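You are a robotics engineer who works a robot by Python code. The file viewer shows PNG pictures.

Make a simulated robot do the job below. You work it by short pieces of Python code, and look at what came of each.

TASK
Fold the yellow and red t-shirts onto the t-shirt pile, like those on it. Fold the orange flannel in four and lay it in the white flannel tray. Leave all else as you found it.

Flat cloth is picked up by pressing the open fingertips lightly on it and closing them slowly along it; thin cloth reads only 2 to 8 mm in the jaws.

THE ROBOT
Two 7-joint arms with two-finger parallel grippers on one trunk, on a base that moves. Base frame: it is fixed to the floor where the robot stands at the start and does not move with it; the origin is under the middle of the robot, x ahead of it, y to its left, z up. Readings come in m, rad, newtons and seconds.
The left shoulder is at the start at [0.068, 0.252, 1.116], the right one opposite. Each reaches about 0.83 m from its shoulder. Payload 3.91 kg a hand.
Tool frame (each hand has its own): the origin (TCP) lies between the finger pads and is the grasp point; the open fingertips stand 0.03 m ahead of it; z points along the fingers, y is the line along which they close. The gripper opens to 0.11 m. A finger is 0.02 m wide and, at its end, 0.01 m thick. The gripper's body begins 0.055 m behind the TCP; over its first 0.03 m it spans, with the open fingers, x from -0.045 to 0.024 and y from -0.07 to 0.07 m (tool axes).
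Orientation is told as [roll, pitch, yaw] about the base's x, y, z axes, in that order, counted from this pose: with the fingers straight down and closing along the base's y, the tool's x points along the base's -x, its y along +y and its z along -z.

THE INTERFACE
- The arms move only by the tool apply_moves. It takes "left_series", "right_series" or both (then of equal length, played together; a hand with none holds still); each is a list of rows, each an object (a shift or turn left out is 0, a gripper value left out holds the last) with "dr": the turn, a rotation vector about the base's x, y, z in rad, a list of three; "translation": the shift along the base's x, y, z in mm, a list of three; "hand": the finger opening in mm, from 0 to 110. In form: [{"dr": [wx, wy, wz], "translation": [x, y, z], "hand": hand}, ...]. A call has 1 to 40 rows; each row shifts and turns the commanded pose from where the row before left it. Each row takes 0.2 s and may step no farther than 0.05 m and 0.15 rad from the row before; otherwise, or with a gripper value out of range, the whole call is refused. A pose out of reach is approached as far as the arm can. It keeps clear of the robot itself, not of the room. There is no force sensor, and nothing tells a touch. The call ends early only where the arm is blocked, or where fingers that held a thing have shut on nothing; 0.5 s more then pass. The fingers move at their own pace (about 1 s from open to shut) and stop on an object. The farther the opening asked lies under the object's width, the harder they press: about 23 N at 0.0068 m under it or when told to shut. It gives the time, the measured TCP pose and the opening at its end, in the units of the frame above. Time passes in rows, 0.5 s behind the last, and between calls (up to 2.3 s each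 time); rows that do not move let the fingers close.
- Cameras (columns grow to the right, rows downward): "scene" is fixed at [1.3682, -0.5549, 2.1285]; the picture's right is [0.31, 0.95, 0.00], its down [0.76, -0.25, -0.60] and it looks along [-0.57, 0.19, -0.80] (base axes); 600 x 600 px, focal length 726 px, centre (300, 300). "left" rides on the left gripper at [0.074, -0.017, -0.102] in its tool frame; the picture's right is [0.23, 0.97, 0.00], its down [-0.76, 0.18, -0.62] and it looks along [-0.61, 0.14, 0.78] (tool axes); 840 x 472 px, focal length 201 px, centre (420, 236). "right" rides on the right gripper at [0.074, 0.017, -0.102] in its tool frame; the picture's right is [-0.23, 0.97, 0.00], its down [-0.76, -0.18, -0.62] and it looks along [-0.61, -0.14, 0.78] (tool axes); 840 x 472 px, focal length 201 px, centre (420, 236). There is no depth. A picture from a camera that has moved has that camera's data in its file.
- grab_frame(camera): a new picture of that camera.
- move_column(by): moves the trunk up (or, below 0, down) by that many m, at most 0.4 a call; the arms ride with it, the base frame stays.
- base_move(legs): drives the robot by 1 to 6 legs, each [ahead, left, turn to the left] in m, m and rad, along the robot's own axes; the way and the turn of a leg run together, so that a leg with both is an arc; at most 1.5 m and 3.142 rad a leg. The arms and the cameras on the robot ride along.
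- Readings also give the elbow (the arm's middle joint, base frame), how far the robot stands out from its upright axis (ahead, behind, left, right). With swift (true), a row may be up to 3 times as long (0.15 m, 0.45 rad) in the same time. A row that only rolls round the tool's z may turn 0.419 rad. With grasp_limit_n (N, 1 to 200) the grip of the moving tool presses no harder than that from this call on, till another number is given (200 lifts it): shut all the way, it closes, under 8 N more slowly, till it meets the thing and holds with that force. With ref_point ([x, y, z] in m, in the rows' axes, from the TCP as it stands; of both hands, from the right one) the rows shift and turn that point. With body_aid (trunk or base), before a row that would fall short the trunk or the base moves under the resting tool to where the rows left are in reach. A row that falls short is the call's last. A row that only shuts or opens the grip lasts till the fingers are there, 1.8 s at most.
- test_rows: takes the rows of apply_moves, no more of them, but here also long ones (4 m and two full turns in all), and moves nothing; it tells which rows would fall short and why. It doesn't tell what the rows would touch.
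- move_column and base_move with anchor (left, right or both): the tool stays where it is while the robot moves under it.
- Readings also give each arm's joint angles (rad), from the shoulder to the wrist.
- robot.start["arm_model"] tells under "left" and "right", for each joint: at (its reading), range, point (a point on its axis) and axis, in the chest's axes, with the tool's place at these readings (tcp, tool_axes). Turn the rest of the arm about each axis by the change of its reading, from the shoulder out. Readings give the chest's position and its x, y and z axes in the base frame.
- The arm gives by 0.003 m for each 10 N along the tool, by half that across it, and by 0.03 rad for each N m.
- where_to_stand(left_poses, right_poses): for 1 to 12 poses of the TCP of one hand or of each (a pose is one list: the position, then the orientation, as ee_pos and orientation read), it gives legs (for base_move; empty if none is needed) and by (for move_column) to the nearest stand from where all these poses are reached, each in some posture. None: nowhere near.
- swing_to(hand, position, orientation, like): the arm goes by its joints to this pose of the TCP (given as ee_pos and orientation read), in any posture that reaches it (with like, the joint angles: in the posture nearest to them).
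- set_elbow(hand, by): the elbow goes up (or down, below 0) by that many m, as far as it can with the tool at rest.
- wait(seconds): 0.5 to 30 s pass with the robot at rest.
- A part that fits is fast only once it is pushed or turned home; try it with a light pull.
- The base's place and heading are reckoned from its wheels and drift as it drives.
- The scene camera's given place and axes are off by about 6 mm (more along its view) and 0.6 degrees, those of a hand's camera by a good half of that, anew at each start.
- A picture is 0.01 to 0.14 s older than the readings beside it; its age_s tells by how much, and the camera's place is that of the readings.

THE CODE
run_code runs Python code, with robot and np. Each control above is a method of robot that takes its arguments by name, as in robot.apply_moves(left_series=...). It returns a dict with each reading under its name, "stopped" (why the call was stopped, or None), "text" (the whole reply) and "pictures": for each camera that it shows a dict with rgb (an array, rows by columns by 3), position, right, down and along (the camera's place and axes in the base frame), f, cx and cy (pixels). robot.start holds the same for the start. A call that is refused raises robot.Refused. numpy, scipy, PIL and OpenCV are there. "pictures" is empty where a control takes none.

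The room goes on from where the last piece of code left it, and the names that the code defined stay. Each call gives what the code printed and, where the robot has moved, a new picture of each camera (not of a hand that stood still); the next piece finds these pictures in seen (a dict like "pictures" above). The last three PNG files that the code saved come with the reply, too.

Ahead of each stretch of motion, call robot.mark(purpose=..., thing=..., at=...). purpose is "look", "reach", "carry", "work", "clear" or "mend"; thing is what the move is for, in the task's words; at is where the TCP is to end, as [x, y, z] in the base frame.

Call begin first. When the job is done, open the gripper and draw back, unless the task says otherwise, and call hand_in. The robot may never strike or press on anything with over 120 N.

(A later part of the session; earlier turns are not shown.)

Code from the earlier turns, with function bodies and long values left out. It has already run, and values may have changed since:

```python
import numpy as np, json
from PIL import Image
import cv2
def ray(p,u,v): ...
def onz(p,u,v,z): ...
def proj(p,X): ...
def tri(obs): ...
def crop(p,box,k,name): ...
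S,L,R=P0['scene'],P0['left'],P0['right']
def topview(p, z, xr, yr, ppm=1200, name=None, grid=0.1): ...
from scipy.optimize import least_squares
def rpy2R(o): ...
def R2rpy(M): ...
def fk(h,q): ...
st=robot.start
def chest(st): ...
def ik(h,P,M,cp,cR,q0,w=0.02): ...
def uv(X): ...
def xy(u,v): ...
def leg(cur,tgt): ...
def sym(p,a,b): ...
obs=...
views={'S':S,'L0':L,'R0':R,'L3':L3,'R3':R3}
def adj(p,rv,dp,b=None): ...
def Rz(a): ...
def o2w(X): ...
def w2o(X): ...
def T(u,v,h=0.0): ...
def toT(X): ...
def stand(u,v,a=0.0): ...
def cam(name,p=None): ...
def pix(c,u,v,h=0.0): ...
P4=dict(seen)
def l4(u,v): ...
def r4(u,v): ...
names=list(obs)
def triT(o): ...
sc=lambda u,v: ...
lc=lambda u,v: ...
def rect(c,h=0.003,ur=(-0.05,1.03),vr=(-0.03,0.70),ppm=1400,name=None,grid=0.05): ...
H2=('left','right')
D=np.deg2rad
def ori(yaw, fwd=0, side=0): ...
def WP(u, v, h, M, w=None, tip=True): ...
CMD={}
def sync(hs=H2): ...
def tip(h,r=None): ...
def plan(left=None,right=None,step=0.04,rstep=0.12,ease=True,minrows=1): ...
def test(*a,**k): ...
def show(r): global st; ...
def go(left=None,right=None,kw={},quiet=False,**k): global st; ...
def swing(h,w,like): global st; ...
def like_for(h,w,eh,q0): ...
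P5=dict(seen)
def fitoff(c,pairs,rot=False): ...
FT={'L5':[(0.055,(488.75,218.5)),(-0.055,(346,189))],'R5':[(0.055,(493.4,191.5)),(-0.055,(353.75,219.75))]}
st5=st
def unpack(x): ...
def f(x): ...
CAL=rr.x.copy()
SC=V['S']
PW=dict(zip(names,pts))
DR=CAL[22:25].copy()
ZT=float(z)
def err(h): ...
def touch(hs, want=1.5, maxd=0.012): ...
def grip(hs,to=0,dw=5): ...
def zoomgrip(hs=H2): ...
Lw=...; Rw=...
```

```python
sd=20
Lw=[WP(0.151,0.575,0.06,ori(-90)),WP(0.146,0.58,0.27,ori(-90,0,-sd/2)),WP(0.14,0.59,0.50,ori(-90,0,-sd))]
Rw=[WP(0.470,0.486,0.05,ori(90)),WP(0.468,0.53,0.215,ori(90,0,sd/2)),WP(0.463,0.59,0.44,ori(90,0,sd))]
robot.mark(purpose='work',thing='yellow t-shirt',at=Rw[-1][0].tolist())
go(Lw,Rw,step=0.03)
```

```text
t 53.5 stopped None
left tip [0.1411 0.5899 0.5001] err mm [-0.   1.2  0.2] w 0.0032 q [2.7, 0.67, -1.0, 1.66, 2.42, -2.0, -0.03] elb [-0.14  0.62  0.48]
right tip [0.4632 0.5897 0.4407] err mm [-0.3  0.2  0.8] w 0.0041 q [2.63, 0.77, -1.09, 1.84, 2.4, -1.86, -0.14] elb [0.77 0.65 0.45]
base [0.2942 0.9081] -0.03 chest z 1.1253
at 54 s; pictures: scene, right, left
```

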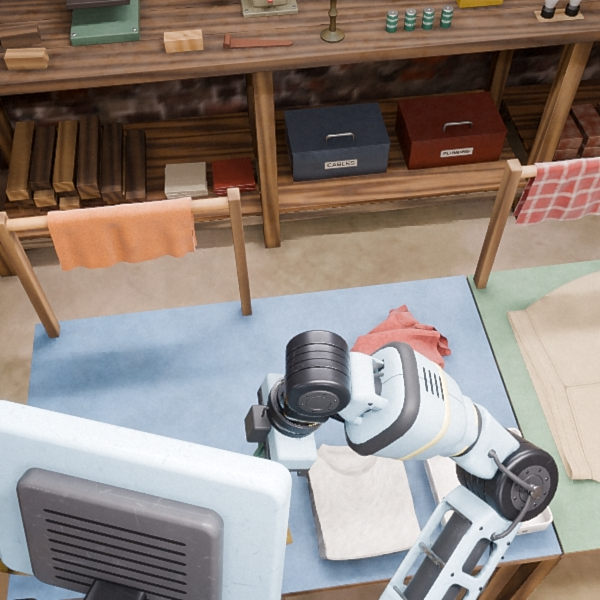

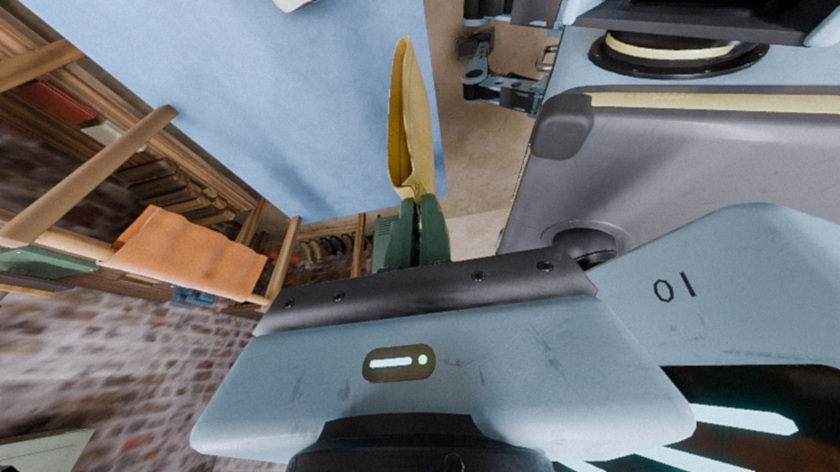

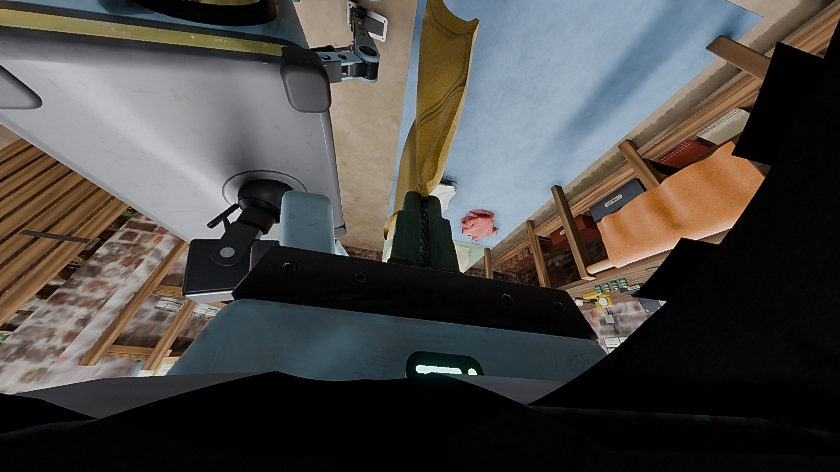

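```python
pathv=[(0.595,0.475),(0.56,0.44),(0.45,0.36),(0.33,0.26),(0.25,0.18),(0.20,0.125)]
def mk(fw):
    Lw=[];Rw=[]
    for i,(v,h) in enumerate(pathv):
        k=(i+1)/len(pathv);sd=20*(1-k)**0.7 if i<5 else 0;f=fw*max(0,(k-0.4)/0.6)
        a=WP(0.14,v,h,ori(-90,f,-sd));dv=-0.012*k;dh=-0.06-0.02*k*k
        du=np.sqrt(0.3285**2-dv**2-dh**2)
        Lw.append(a);Rw.append(WP(0.14+du,v+dv,h+dh,ori(90,f,sd)))
    return Lw,Rw
for fw in(0,10,20): Lw,Rw=mk(fw);test(Lw,Rw,step=0.03)
```

```text
rows 21
right hand would fall short: row 20, 21 (row 20: the arm is stretched; short by 0.026 m and 0.035 rad; no clear posture reaches the last pose from here; it does with the base 0.1 m ahead and 0.0 to the left; it does with the tool turned by [0.087, 0.524, 0.0] rad about the base axes; with body_aid the robot looks for a place from which the rows are in reach)
rows 21
every row is in reach
rows 21
every row is in reach
at 55 s; pictures: scene
```

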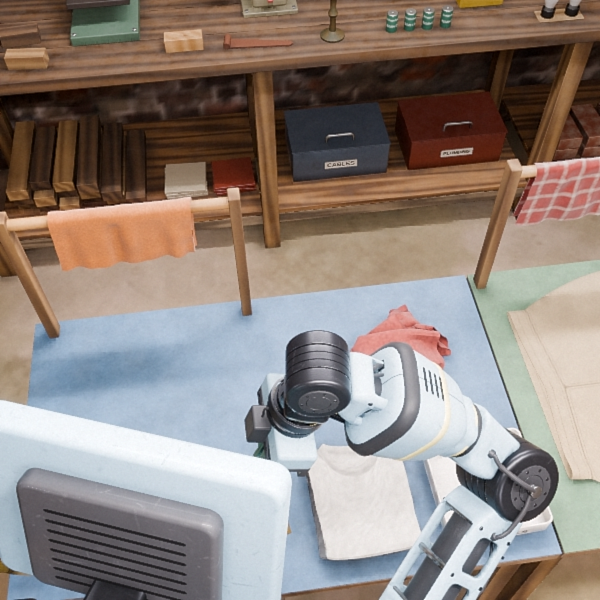

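```python
Lw,Rw=mk(14)
robot.mark(purpose='work',thing='yellow t-shirt',at=Rw[-1][0].tolist())
go(Lw,Rw,step=0.027)
def rects(ur=(-0.02,0.6),vr=(0.05,0.67),h=0.004,ppm=1300,cs=('left','right'),name='a.png'):
    ims=[rect(cam(c),h,ur,vr,ppm) for c in cs];im=Image.new('RGB',(sum(i.width for i in ims),ims[0].height));x=0
    for i in ims: im.paste(i,(x,0));x+=i.width
    im.save(name)
```

```text
t 60.5 stopped None
left tip [0.1403 0.1995 0.1259] err mm [-0.5  0.4  1. ] w 0.0032 q [2.13, 0.34, -1.55, 0.98, 1.44, -1.44, -0.9] elb [-0.03  0.51  0.32]
right tip [0.4586 0.1877 0.0455] err mm [-0.2  0.2  0.6] w 0.0041 q [1.99, 0.18, -1.56, 0.74, 1.4, -1.31, -1.02] elb [0.59 0.52 0.28]
base [0.2942 0.9081] -0.03 chest z 1.1264
at 61 s; pictures: scene, right, left
```

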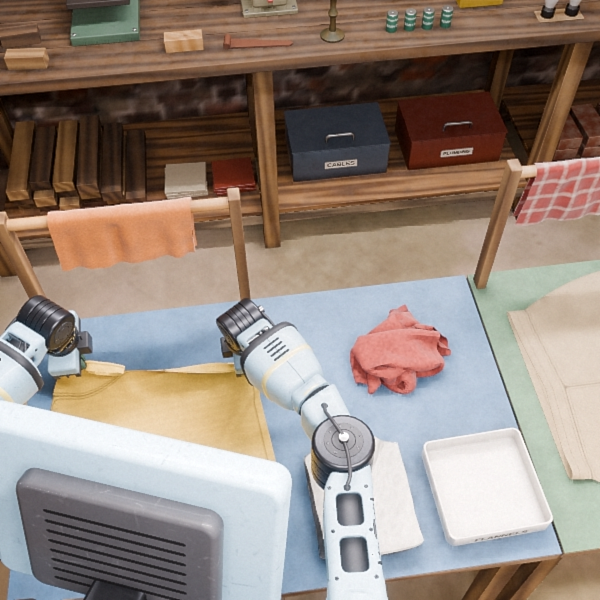

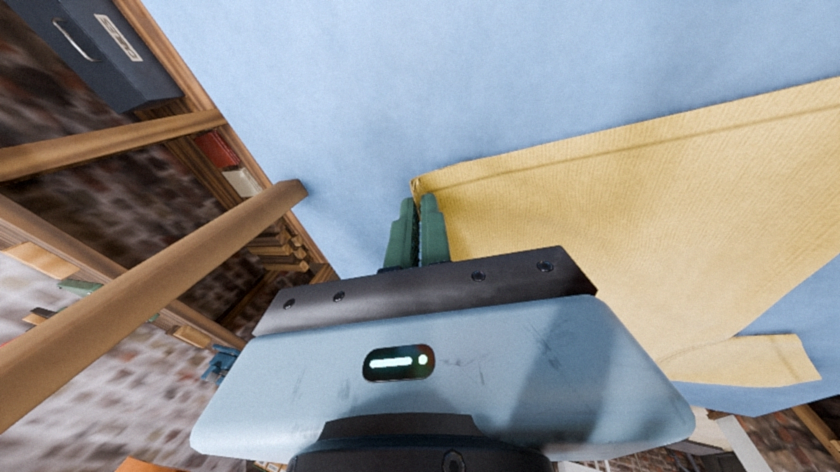

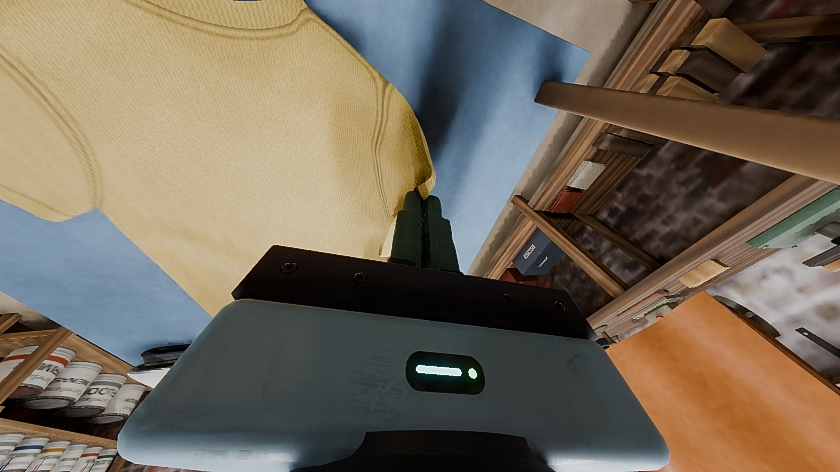

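```python
rects()
```

```text
at 61 s; pictures: a.png
```

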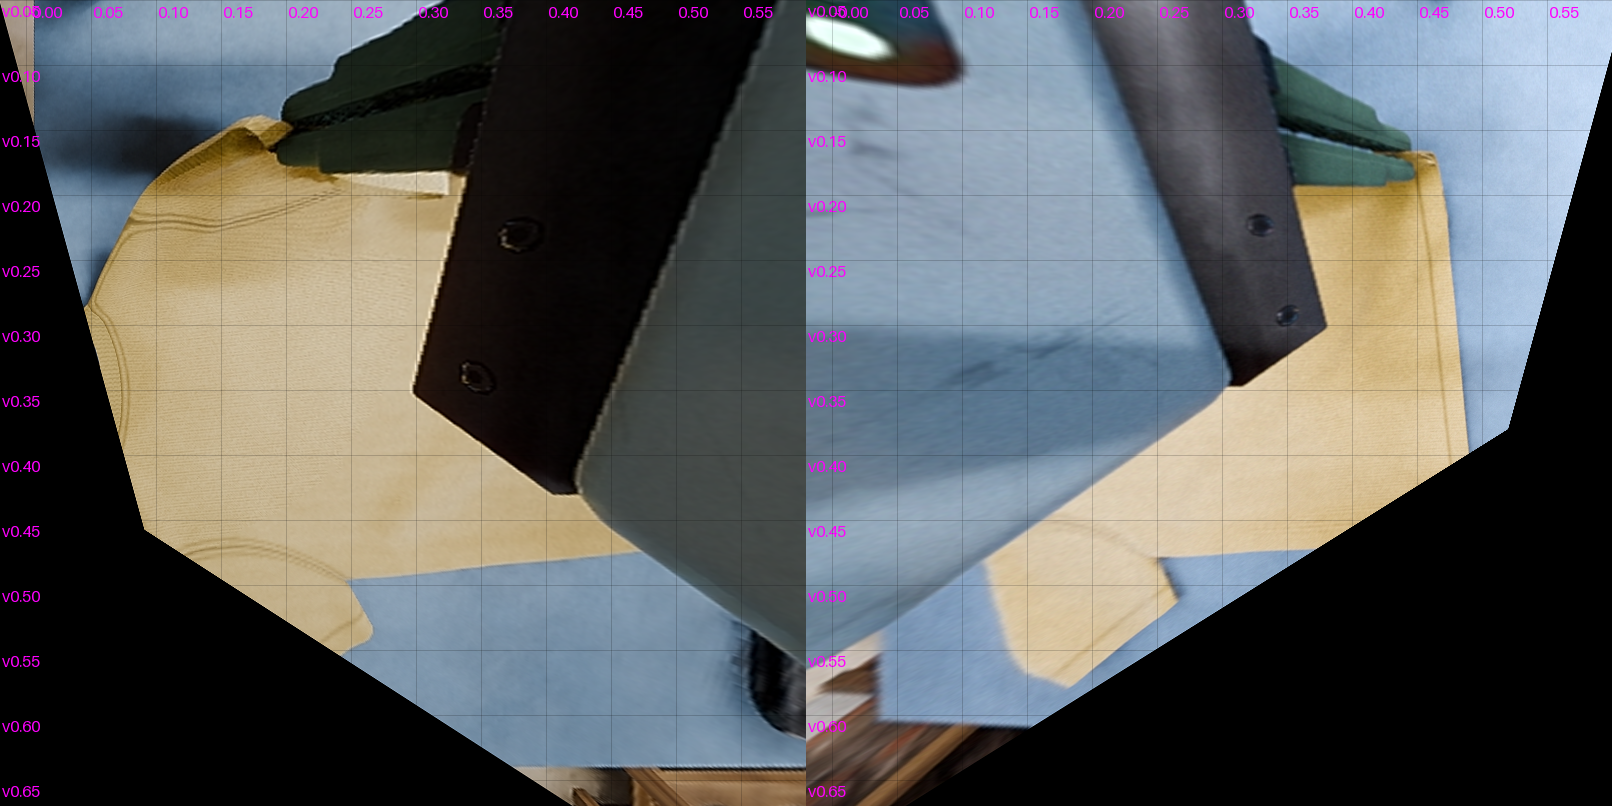

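```python
def frame(o,ang):
    a=np.array([np.cos(D(ang)),-np.sin(D(ang))]);n=np.array([np.sin(D(ang)),np.cos(D(ang))])
    return lambda s,w:tuple(np.array(o)+s*a+w*n)
Y=frame((0.0426,0.350),5.7)
Lw=[WP(*Y(0.116,w),h,ori(-90+5.7,16)) for w,h in[(-0.08,0.118),(-0.015,0.08),(0.019,0.035),(0.024,0.015)]]
Rw=[WP(*Y(0.434,w),h,ori(90+5.7,16)) for w,h in[(-0.097,0.042),(-0.077,0.034),(-0.064,0.022),(-0.062,0.013)]]
print([round(np.linalg.norm(a[0]-b[0]),4) for a,b in zip(Lw,Rw)])
robot.mark(purpose='work',thing='yellow t-shirt',at=Lw[-1][0].tolist())
go(Lw,Rw,step=0.025);rects()
```

```text
[np.float64(0.3274), np.float64(0.3272), np.float64(0.3289), np.float64(0.3294)]
t 63.3 stopped None
left tip [0.1612 0.3624 0.0155] err mm [0.1 0.8 0.5] w 0.0032 q [1.98, 0.63, -1.68, 1.84, 1.19, -1.35, -0.18] elb [-0.12  0.54  0.27]
right tip [0.4683 0.2452 0.013 ] err mm [-0.1  0.   0. ] w 0.0041 q [1.96, 0.42, -1.63, 1.23, 1.31, -1.25, -0.83] elb [0.66 0.54 0.27]
base [0.2942 0.9081] -0.03 chest z 1.126
at 63 s; pictures: scene, right, left, a.png
```

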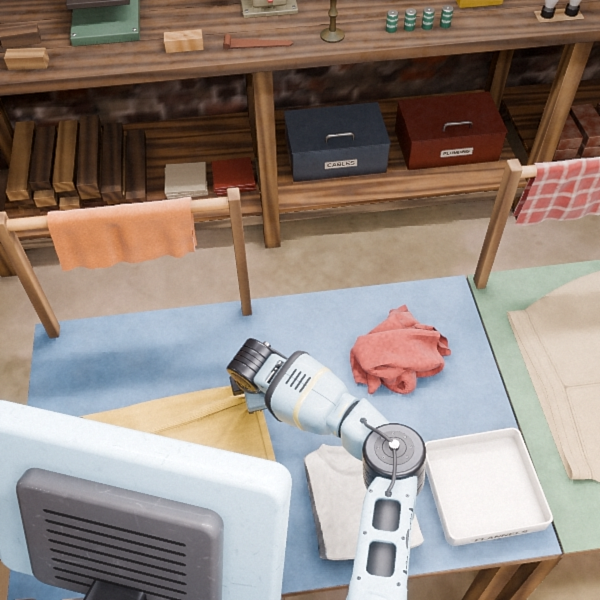

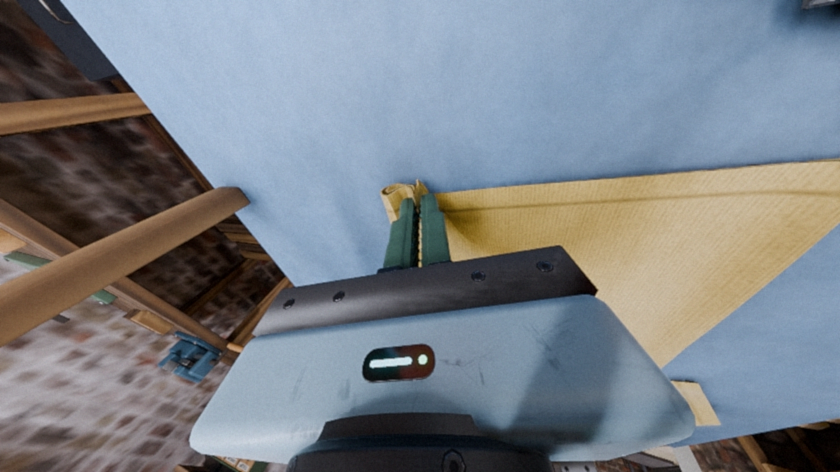

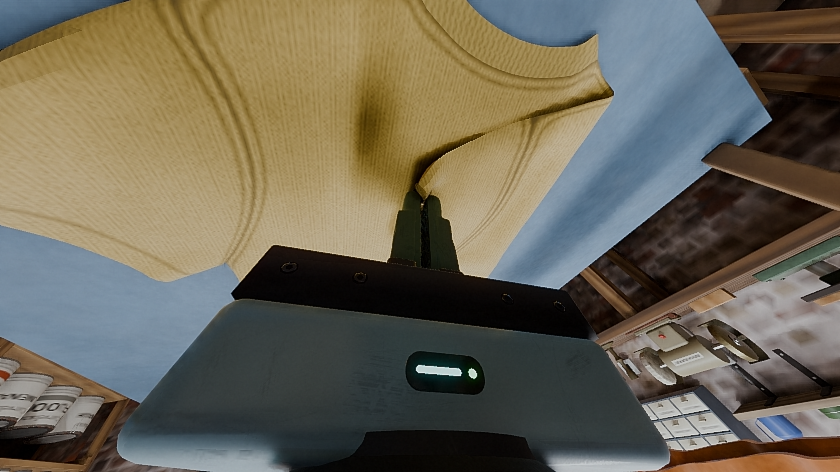

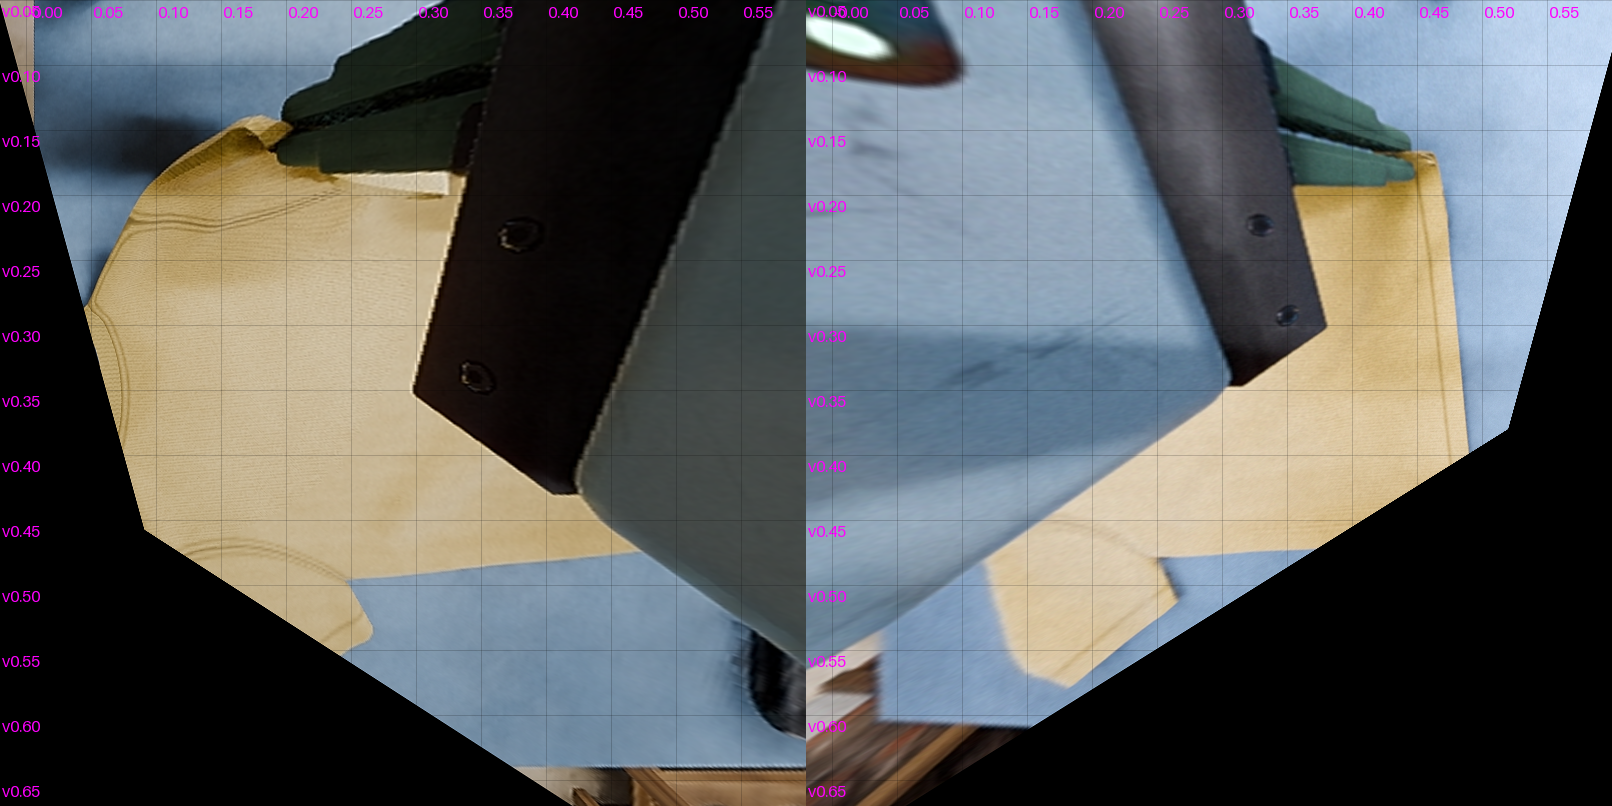

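```python
PIC={}
def fresh(cs=('left','right','scene')):
    for c in cs: PIC[c]=robot.grab_frame(camera=c)['pictures'][c]
def cam(name,p=None):
    p=PIC[name] if p is None else p
    if name=='scene':
        q=dict(SC);q['rgb']=p['rgb'];return q
    i=6 if name=='left' else 12
    return adj(p,CAL[i:i+3],CAL[i+3:i+6],DR)
fresh();rects(h=0.006);rects(h=0.008,cs=('scene',),ur=(0,0.6),vr=(0.1,0.5),ppm=2000,name='b.png');zoomgrip()
```

```text
at 64 s; pictures: a.png, b.png, g.png
```

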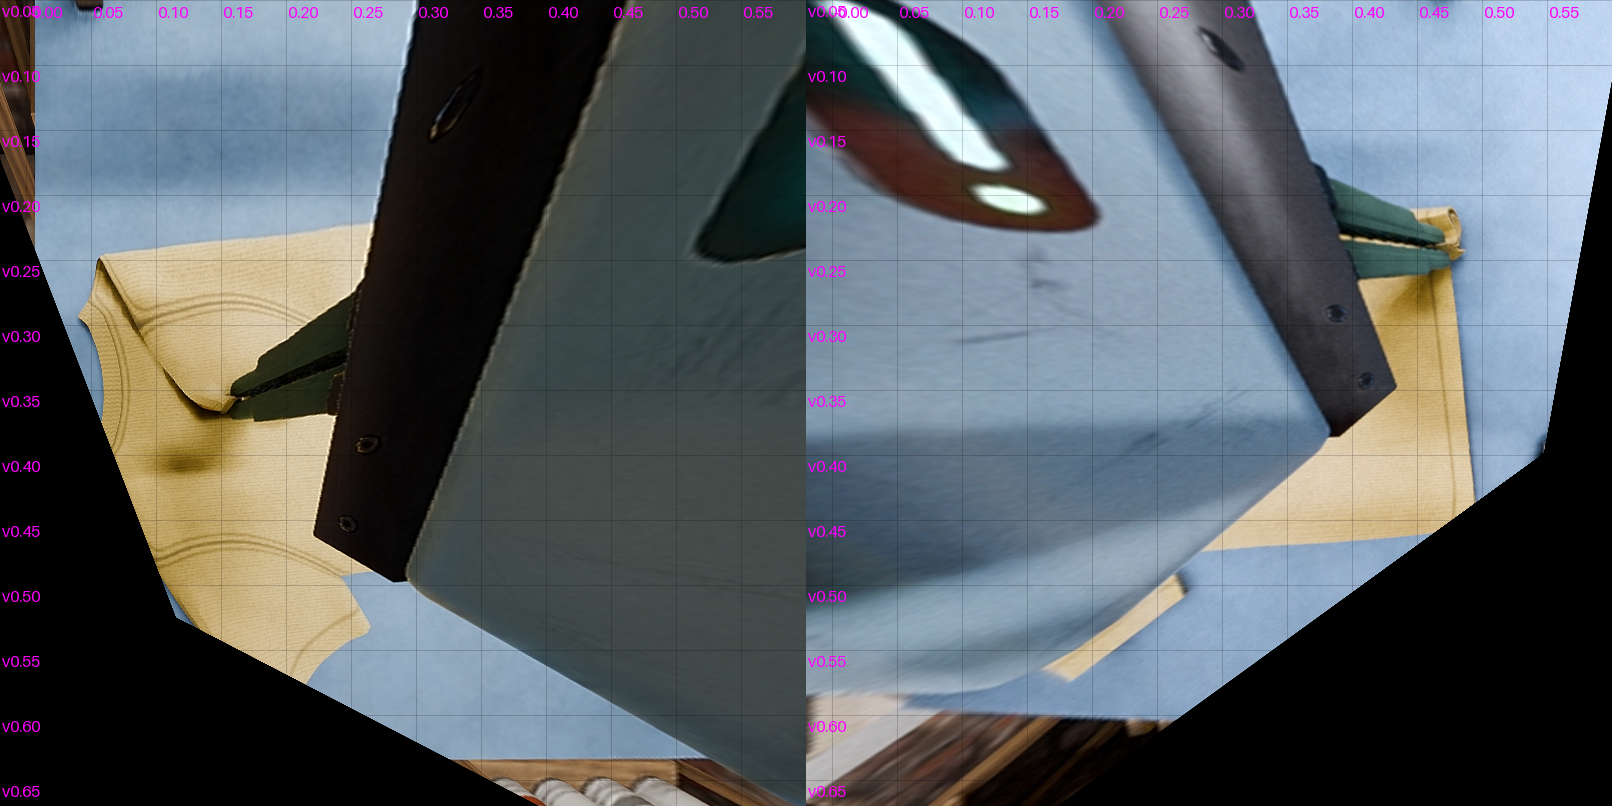

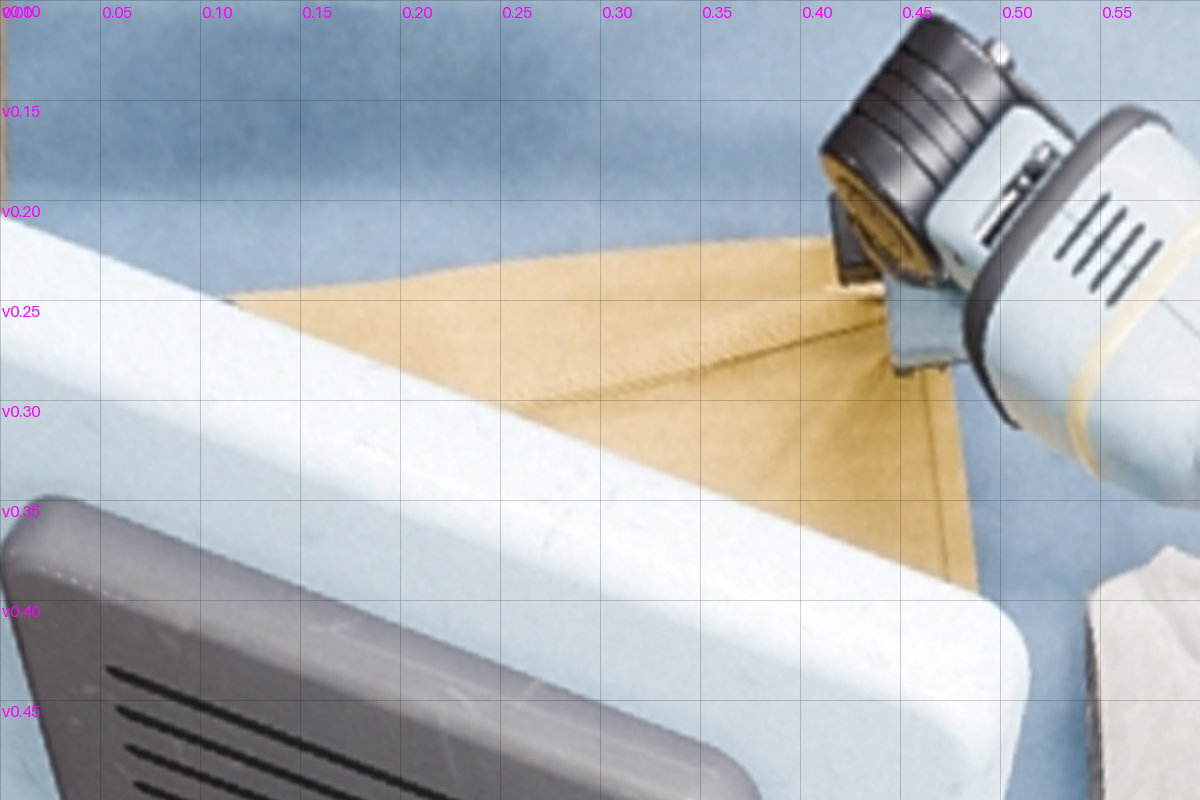

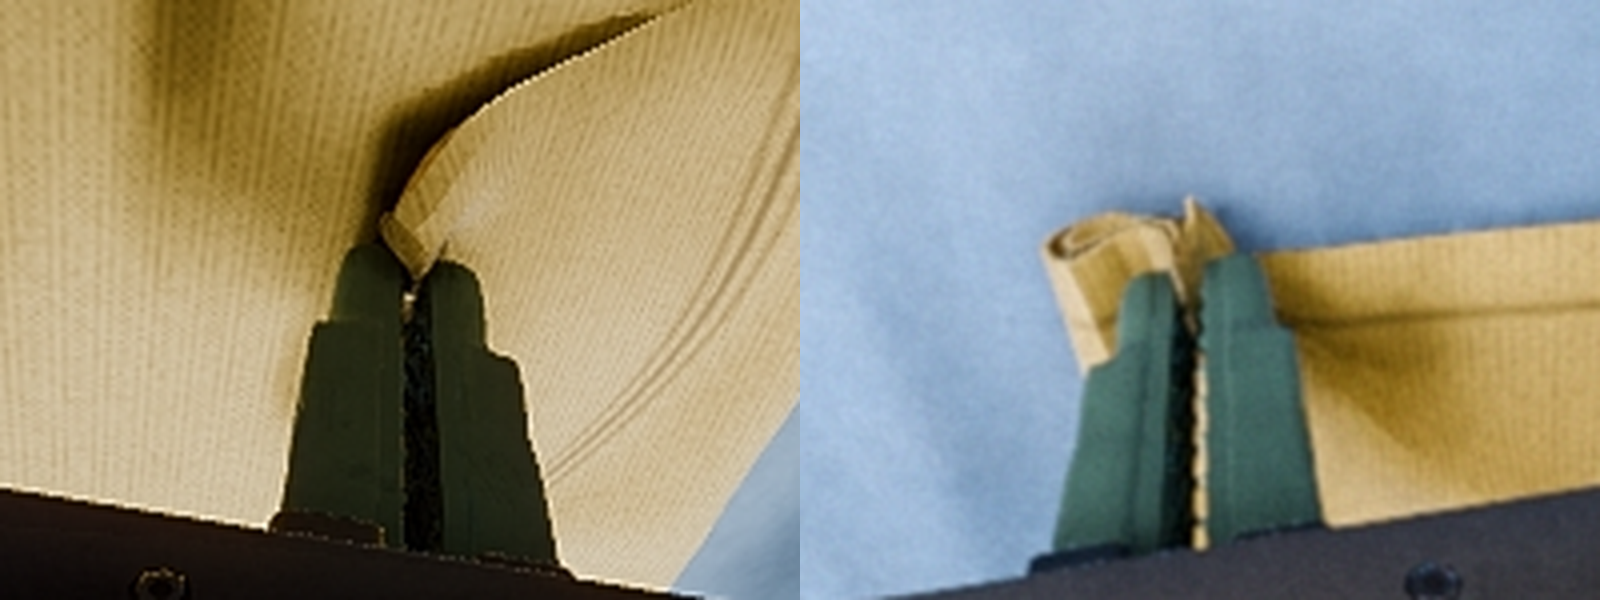

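```python
robot.mark(purpose='clear',thing='yellow t-shirt',at=WP(*Y(0.116,0.052),0.017,ori(-84.3,16))[0].tolist())
go([WP(*Y(0.116,0.032),0.015,ori(-84.3,16),0)],[WP(*Y(0.434,-0.053),0.013,ori(95.7,16),0)],quiet=True)
go([WP(*Y(0.116,0.052),0.019,ori(-84.3,16),44)],[WP(*Y(0.434,-0.033),0.017,ori(95.7,16),44)],minrows=4,quiet=True)
Lw=[WP(*Y(0.116,0.07),0.06,ori(-84.3,14),44),WP(*Y(0.116,0.23),0.12,ori(-84.3),40)]
Rw=[WP(*Y(0.434,-0.015),0.06,ori(95.7,14),44),WP(*Y(0.434,0.141),0.12,ori(95.7),38)]
robot.mark(purpose='reach',thing='yellow t-shirt',at=Lw[-1][0].tolist())
go(Lw,Rw,step=0.035);fresh();rects(h=0.008)
```

```text
t 68.2 stopped None
left tip [0.1811 0.5669 0.1207] err mm [-0.4  0.4  0.7] w 0.0407 q [2.15, 0.65, -1.51, 2.34, 1.7, -1.61, 0.25] elb [-0.13  0.55  0.33]
right tip [0.489  0.4469 0.1207] err mm [-0.2  0.7  0.7] w 0.0377 q [2.15, 0.75, -1.55, 1.94, 1.66, -1.62, -0.5] elb [0.76 0.59 0.32]
base [0.2942 0.9081] -0.03 chest z 1.1258
at 68 s; pictures: scene, right, left, a.png
```

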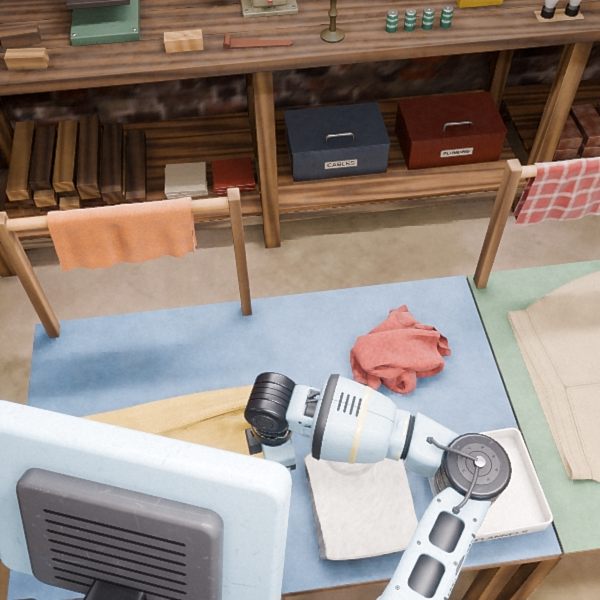

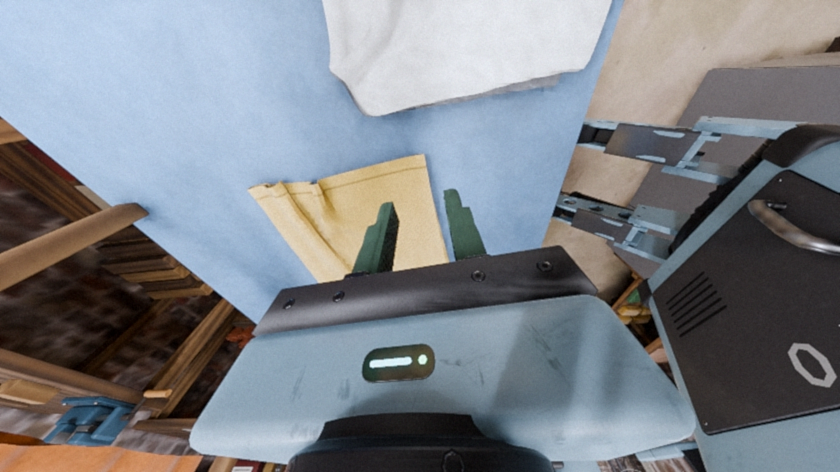

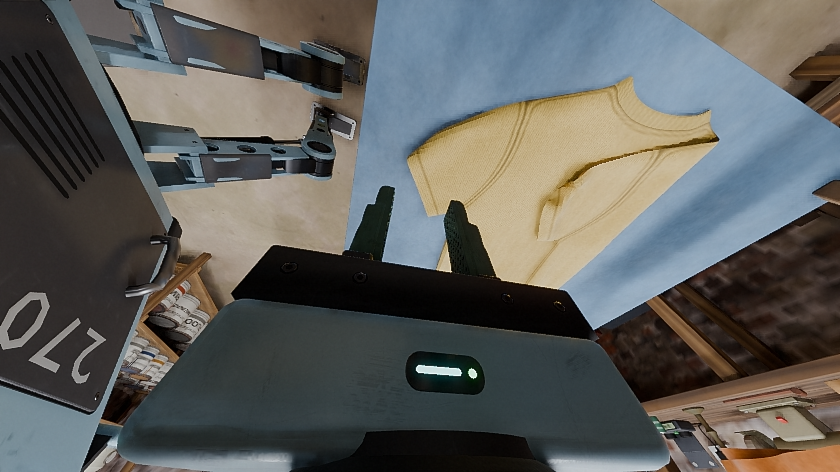

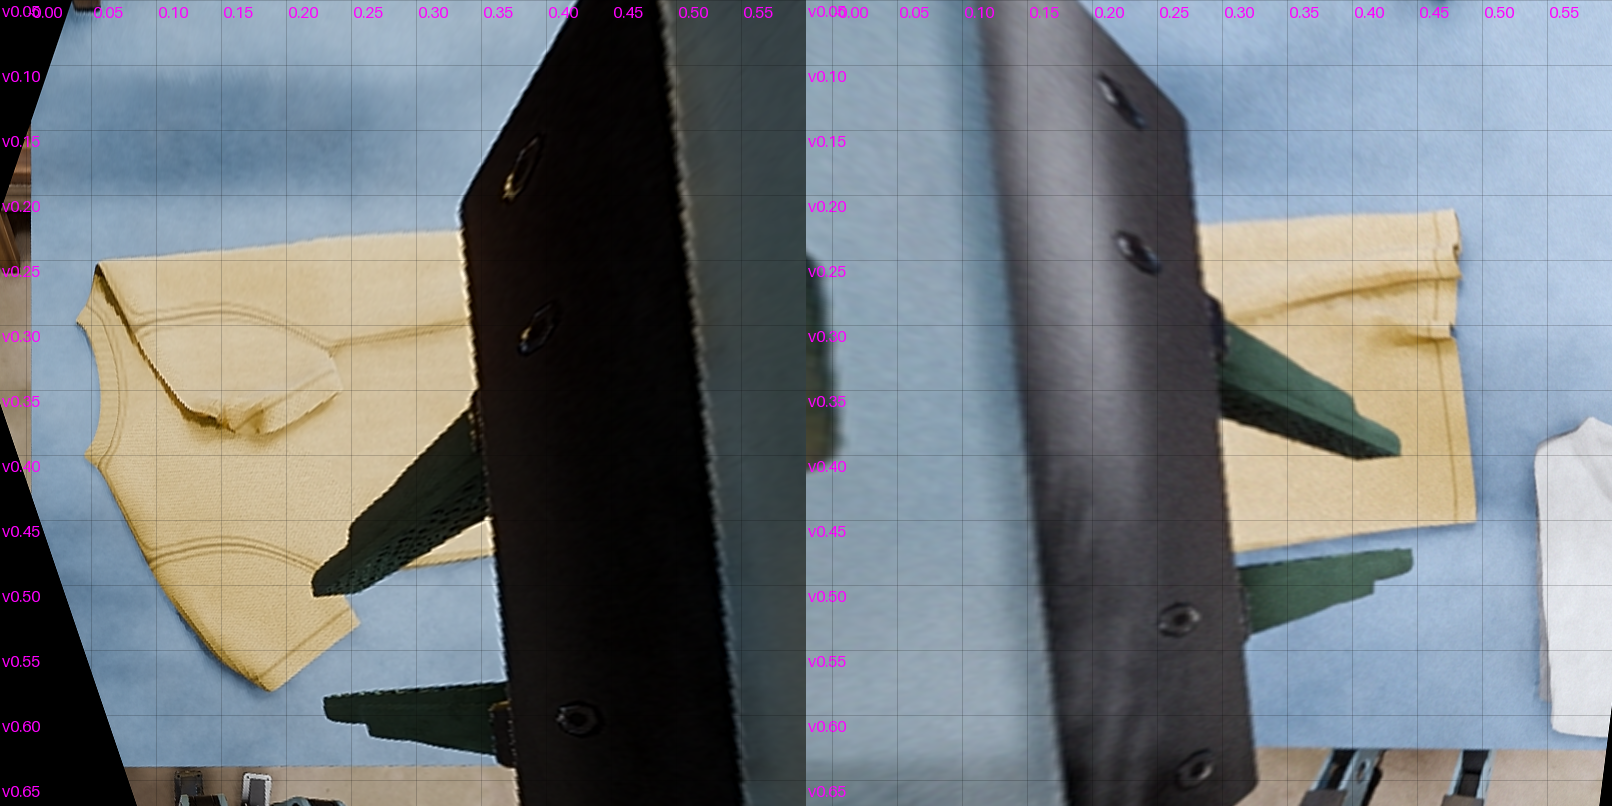

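```python
crop(PIC['left'],(390,60,740,280),4,'a.png');crop(PIC['right'],(230,130,470,290),6,'b.png')
```

```text
at 68 s; pictures: a.png, b.png
```

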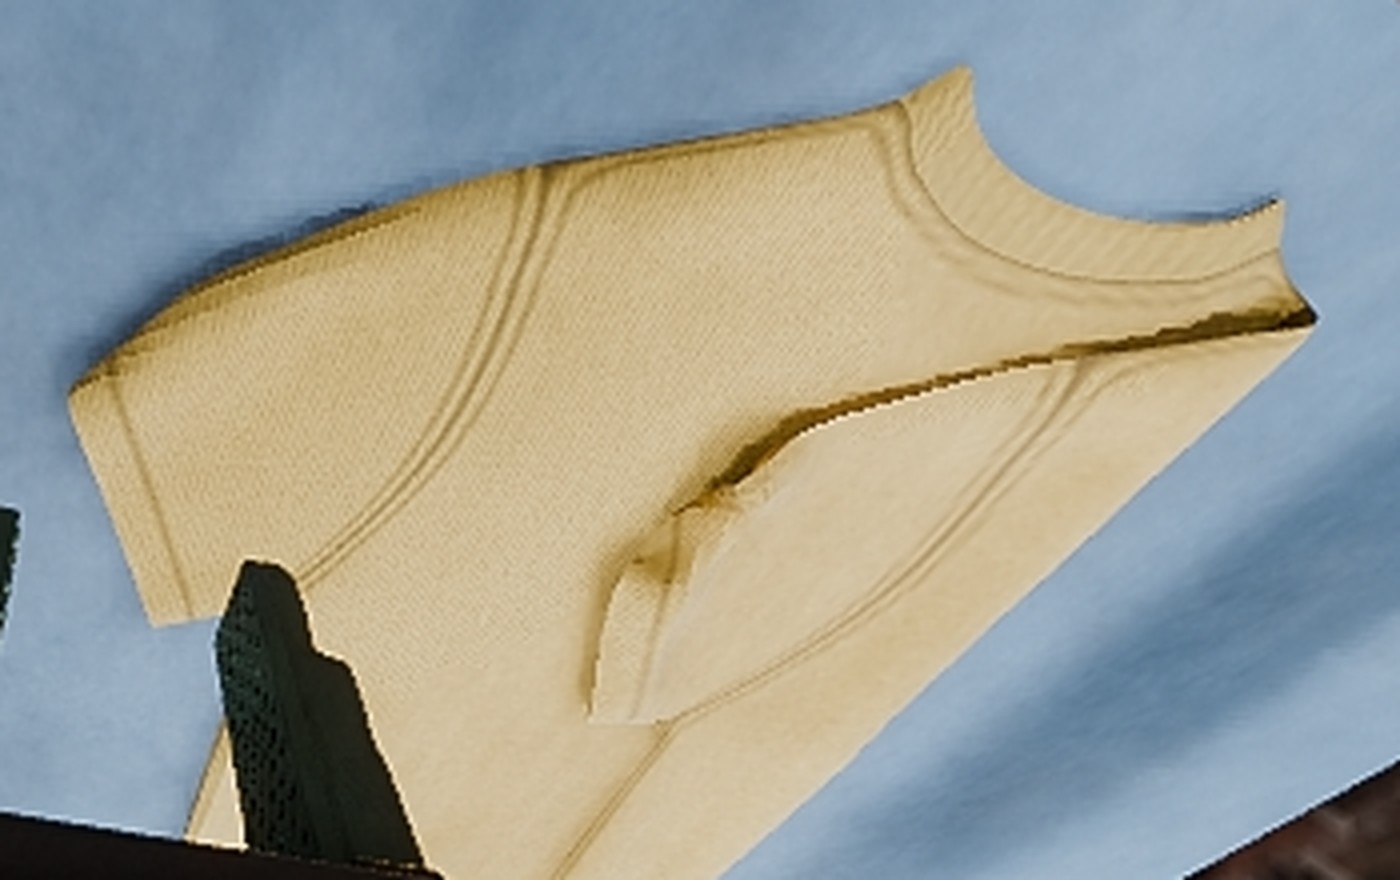

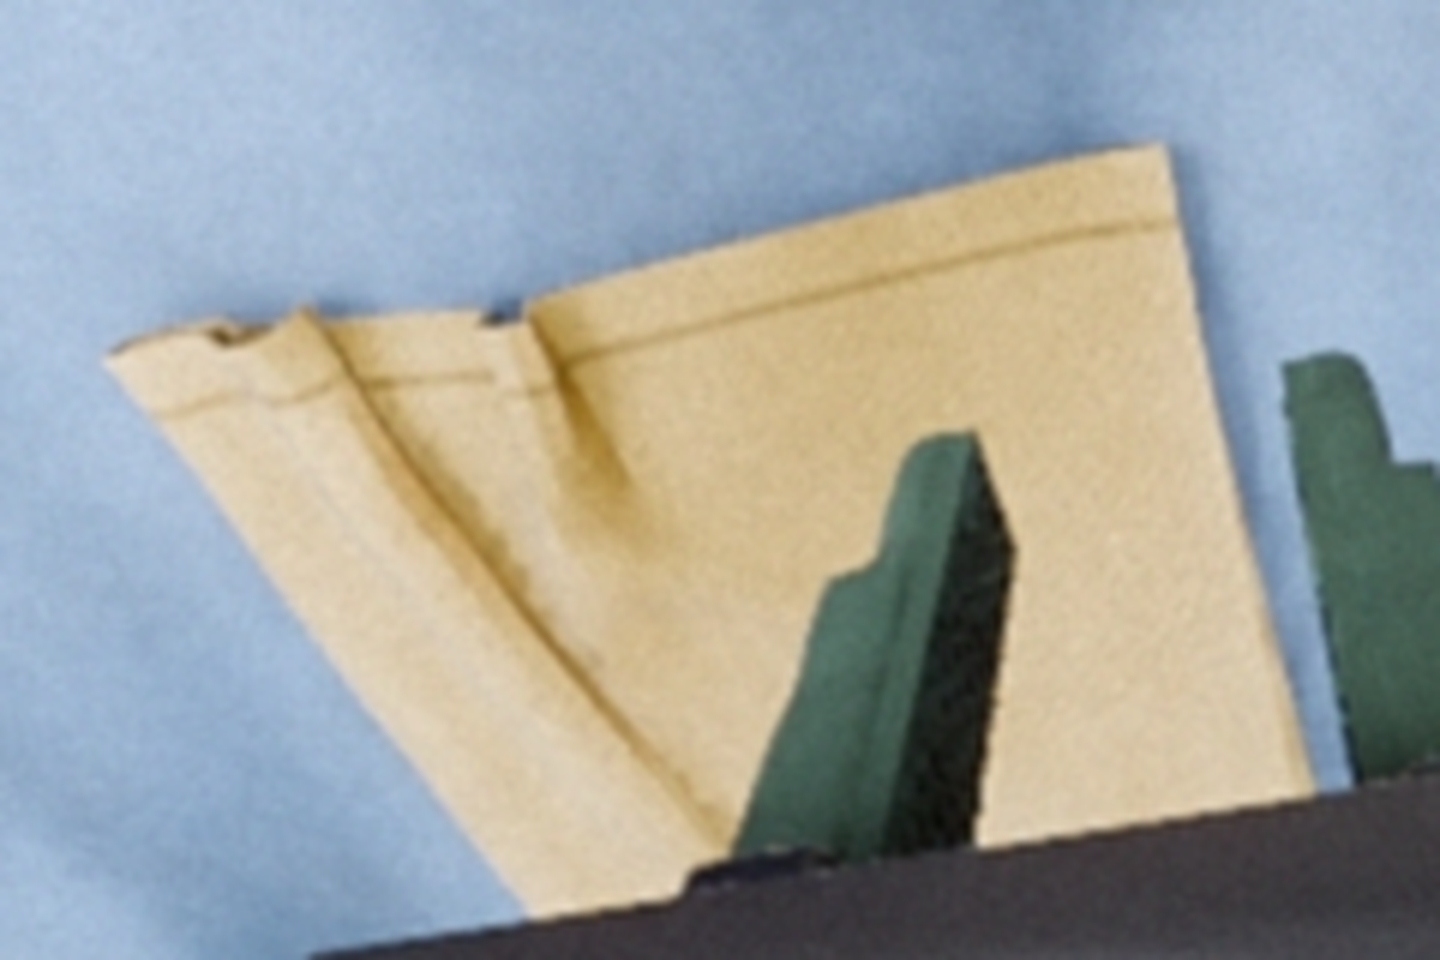

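```python
from scipy.ndimage import map_coordinates,gaussian_filter
MASK={}
for h,polys in dict(left=[[(265,238),(570,280),(605,335),(676,440),(676,472),(112,472),(112,440),(212,295),(225,240)],[(255,250),(330,168),(505,195),(570,295)]],right=[[(565,238),(616,275),(704,420),(704,472),(184,472),(184,440),(250,315),(270,280)],[(283,290),(335,203),(505,170),(595,245)]]).items():
    m=np.zeros((472,840),np.uint8)
    for p in polys: cv2.fillPoly(m,[np.array(p)],1)
    MASK[h]=m
CN=['tBL','tBR','tFR','tFL']
def edgepts(h,c,rng=22):
    im=c['rgb'].astype(float);bl=gaussian_filter((im[...,2]-im[...,0])/(im.sum(-1)/3+10),0.7);out=[]
    ctr=np.mean([PW[n] for n in CN],0)
    for k in range(4):
        A,B=PW[CN[k]],PW[CN[(k+1)%4]];n=np.array([-(B-A)[1],(B-A)[0]]);n/=np.linalg.norm(n);n*=np.sign(n@(ctr-A))
        for t in np.linspace(0.02,0.98,60):
            X=np.r_[A+t*(B-A),ZT+0.002]
            if (X-c['position'])@c['along']<0.03: continue
            p=proj(c,X);tg=proj(c,X+np.r_[(B-A)*1e-3,0])-p;nn=np.array([-tg[1],tg[0]])/np.linalg.norm(tg);nn*=np.sign(nn@(proj(c,X+np.r_[n*1e-3,0])-p))
            s=np.arange(-rng,rng+.1,0.25);pp=p+s[:,None]*nn
            if pp.min()<1 or pp[:,0].max()>838 or pp[:,1].max()>470 or MASK[h][pp[:,1].astype(int),pp[:,0].astype(int)].any(): continue
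            pr_=map_coordinates(bl,[pp[:,1]-.5,pp[:,0]-.5],order=1);ins=pr_[-10:].mean()
            if ins<0.15 or pr_[:10].mean()>0.08: continue
            j=np.where(pr_<ins*0.45)[0][-1]
            out.append((k,*pp[j]))
    return out
def edgeres(c,E):
    res=[]
    for k,u,v in E:
        A,B=np.r_[PW[CN[k]],ZT+0.002]-c['position'],np.r_[PW[CN[(k+1)%4]],ZT+0.002]-c['position'];n=np.cross(A,B);n/=np.linalg.norm(n)
        res.append(ray(c,u,v)[1]@n*300)
    return np.array(res)
P6=dict(PIC)
for h,i,fv in(('left',6,'L5'),('right',12,'R5')):
    ps=[P4[h],P5[h],P6[h]];Es=[edgepts(h,cam(h,p)) for p in ps];print(h,[np.bincount([e[0] for e in E],minlength=4) for E in Es])
    for p,E in zip(ps,Es):
        r_=edgeres(cam(h,p),E);ks=np.array([e[0] for e in E]);print('  ',[round(float(np.median(r_[ks==k])),1) if (ks==k).any() else None for k in range(4)])
    M=rpy2R(st5[h+'_orientation']);p0=np.array(st5[h+'_ee_pos'])
    def f(x):
        res=[]
        for j,(p,E) in enumerate(zip(ps,Es)):
            q=adj(p,x[0:3]+x[15+3*j:18+3*j],x[3:6],DR);q['position']=q['position']+x[6+3*j:9+3*j];res+=list(edgeres(q,E)/1.5)
        q=adj(P5[h],x[0:3],x[3:6])
        for y,px in FT[fv]: res+=list((proj(q,p0+M@[0,y,0.03])-px)/0.7)
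        return np.r_[res,x[0:3]/0.015,x[3:6]/0.003,x[6:15]/0.003,x[15:]/0.003]
    r_=least_squares(f,np.r_[CAL[i:i+6],np.zeros(18)],loss='soft_l1');print(CAL[i:i+6],'\n',r_.x.round(4),np.median(np.abs(r_.fun)))
    globals()['cal_'+h]=r_.x
```

```text
left [array([ 0, 26, 39, 18]), array([25,  0,  8, 29]), array([23,  0, 10, 22])]
   [None, 1.5, 0.2, 1.7]
   [0.5, None, -2.1, 1.8]
   [0.2, None, -1.7, 1.3]
[-0.005   0.0057 -0.0047 -0.0015  0.0004 -0.0005] 
 [ 0.0054  0.0055 -0.0013 -0.0015  0.002  -0.0008 -0.003   0.0003  0.0065
 -0.002  -0.0004  0.0002 -0.0016  0.0002 -0.0004 -0.0019 -0.0001 -0.0014
  0.0005  0.0007  0.0003  0.0012  0.0003  0.0009] 0.1145965871533896
right [array([ 1,  4, 35, 35]), array([25,  0,  9,  0]), array([25,  0,  8,  0])]
   [7.8, -1.4, -0.4, 0.8]
   [-1.7, None, 6.1, None]
   [-1.8, None, 6.2, None]
[ 0.0169 -0.0039 -0.0086 -0.0002  0.0014 -0.0036] 
 [ 0.0138  0.0004 -0.002  -0.001   0.001  -0.0037  0.0025  0.0009 -0.0009
  0.0039 -0.0005  0.0018  0.0037 -0.0004  0.002  -0.0005 -0.0007 -0.0004
  0.0005  0.0006  0.0002  0.0006  0.0008  0.0003] 0.17563623374232232
at 68 s; pictures: none, as the robot has not moved
```

```python
views.update(L6=P6['left'],R6=P6['right'])
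EP={c+k:edgepts(h,cam(h,views[c+k])) for c,h in(('L','left'),('R','right')) for k in '456'}
VK=[c+k for c in 'LR' for k in '03456']
def unpack(x):
    V={'S':adj(S,x[0:3],x[3:6])}
    for j,k in enumerate(VK):
        i=6 if k[0]=='L' else 12;b=None if k[1]=='0' else x[18:21] if k[1]=='3' else x[22:25]
        g={'0':0,'3':0,'4':0,'5':1,'6':1}[k[1]]+2*(k[0]=='R');e=x[25+6*g:31+6*g]
        q=adj(views[k],x[i:i+3]+e[3:],x[i+3:i+6],b)
        hd=0 if k[1]=='0' else 1.356 if k[1]=='3' else 2.94
        q['position']=q['position']+Rz(hd)@e[:3];V[k]=q
    return V,x[21],x[49:].reshape(-1,2)
def f(x):
    global PW,ZT
    V,z,pts=unpack(x);res=[];PW=dict(zip(names,pts));ZT=z-0.002
    for n,pt in zip(names,pts):
        for v,px in obs[n].items(): res+=list((proj(V[v],[*pt,z+(0 if n[0]=='t' else 0.003)])-px)/0.5)
    for v,h,i in(('L5','left',6),('R5','right',12)):
        M=rpy2R(st5[h+'_orientation']);p=np.array(st5[h+'_ee_pos']);q=adj(views[v],x[i:i+3],x[i+3:i+6])
        for y,px in FT[v]: res+=list((proj(q,p+M@[0,y,0.03])-px)/0.7)
    for k,E in EP.items(): res+=list(edgeres(V[k],E[::2])/1.5)
    res+=[(z+0.0025-x[25+6+2]-(0.816+0.0077))/0.001,(z+0.0025-x[25+18+2]-(0.816+0.0056))/0.001]
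    return np.r_[res,x[0:3]/0.008,x[3:6]/0.006,x[6:9]/0.008,x[9:12]/0.003,x[12:15]/0.008,x[15:18]/0.003,x[18:21]/0.03,x[22:25]/0.03,x[25:49]/0.003]
ZT0=ZT
rr=least_squares(f,np.r_[CAL[:25],np.zeros(24),CAL[37:]],loss='soft_l1',max_nfev=25);V,z,pts=unpack(rr.x)
print(rr.x[:25].round(4),'\n',rr.x[25:49].reshape(4,6).round(4),np.sqrt(np.mean(rr.fun**2)),z)
CAL=rr.x.copy();SC=V['S'];PW=dict(zip(names,pts));DR=CAL[22:25].copy();O=PW['tBL'].copy();ZT=float(z)
TH=np.mean([np.arctan2(*(PW['tFL']-PW['tBL'])[::-1]),np.arctan2(*(PW['tBR']-PW['tBL'])[::-1])-np.pi/2,np.arctan2(*(PW['tFR']-PW['tFL'])[::-1])-np.pi/2])
eV=np.array([np.cos(TH),np.sin(TH)]);eU=np.array([-np.sin(TH),np.cos(TH)])
for n in names: print(n,uv(PW[n]))
```

```text
[ 0.0028 -0.0076  0.0067 -0.0032 -0.0025  0.0145 -0.0005  0.005  -0.0037
 -0.0013  0.0013 -0.0014  0.012  -0.0021 -0.0054 -0.0005  0.0007 -0.0037
  0.0001  0.001  -0.011   0.8192  0.0056  0.0035 -0.0218] 
 [[ 0.0031  0.0003  0.0016 -0.0007 -0.0003 -0.0006]
 [ 0.0032 -0.0017 -0.0006 -0.0003  0.0017 -0.0003]
 [-0.0005  0.0009 -0.0004  0.0003 -0.0013 -0.0011]
 [-0.0045  0.0005  0.0004  0.0005  0.0019  0.0001]] 1.654964164253255 0.8191774969991175
colF [0.0341 0.3963]
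colN [0.0339 0.2887]
slF1 [0.1475 0.6014]
slF2 [0.2379 0.5432]
pitF [0.2224 0.5085]
slN1 [0.1457 0.0821]
slN2 [0.2384 0.136 ]
hemN [0.4836 0.1773]
leaf [0.1739 0.3194]
tBL [0. 0.]
tFL [-0.0015  0.6356]
tBR [ 0.9674 -0.0008]
hemF [0.4835 0.507 ]
tFR [0.9649 0.6341]
at 68 s; pictures: none, as the robot has not moved
```

```python
AOFF={'left':CAL[31:37].copy(),'right':CAL[43:49].copy()}
def aoff(h): return Rz(st['robot x, y, heading'][2])@AOFF[h][:3]
def cam(name,p=None):
    p=PIC[name] if p is None else p
    if name=='scene':
        q=dict(SC);q['rgb']=p['rgb'];return q
    i=6 if name=='left' else 12
    q=adj(p,CAL[i:i+3]+AOFF[name][3:],CAL[i+3:i+6],DR);q['position']=q['position']+aoff(name);return q
def W_(hd,u,v,h,M,w=None):
    p,M,w=WP(u,v,h,M,w);return (p-aoff(hd),M,w)
WL=lambda *a:W_('left',*a);WR=lambda *a:W_('right',*a)
def tip(h,r=None):
    r=r or st;return toT(np.array(r[h+'_ee_pos'])+0.03*rpy2R(r[h+'_orientation'])[:,2]+aoff(h))
def two(h=0.004,ur=((0,0.34),(0.26,0.6)),vr=(0.18,0.66),ppm=2200,name='a.png'):
    ims=[rect(cam(c),h,u,vr,ppm) for c,u in zip(H2,ur)];im=Image.new('RGB',(sum(i.width for i in ims),ims[0].height));x=0
    for i in ims: im.paste(i,(x,0));x+=i.width
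    im.save(name)
two();show(st)
```

```text
t 68.2 stopped None
left tip [0.1795 0.5618 0.1169] err mm [-0.4  0.4  0.7] w 0.0407 q [2.15, 0.65, -1.51, 2.34, 1.7, -1.61, 0.25] elb [-0.13  0.55  0.32]
right tip [0.4851 0.4496 0.118 ] err mm [-0.2  0.7  0.7] w 0.0377 q [2.15, 0.75, -1.55, 1.94, 1.66, -1.62, -0.5] elb [0.76 0.59 0.32]
base [0.2906 0.9062] -0.031 chest z 1.1258
at 68 s; pictures: a.png
```

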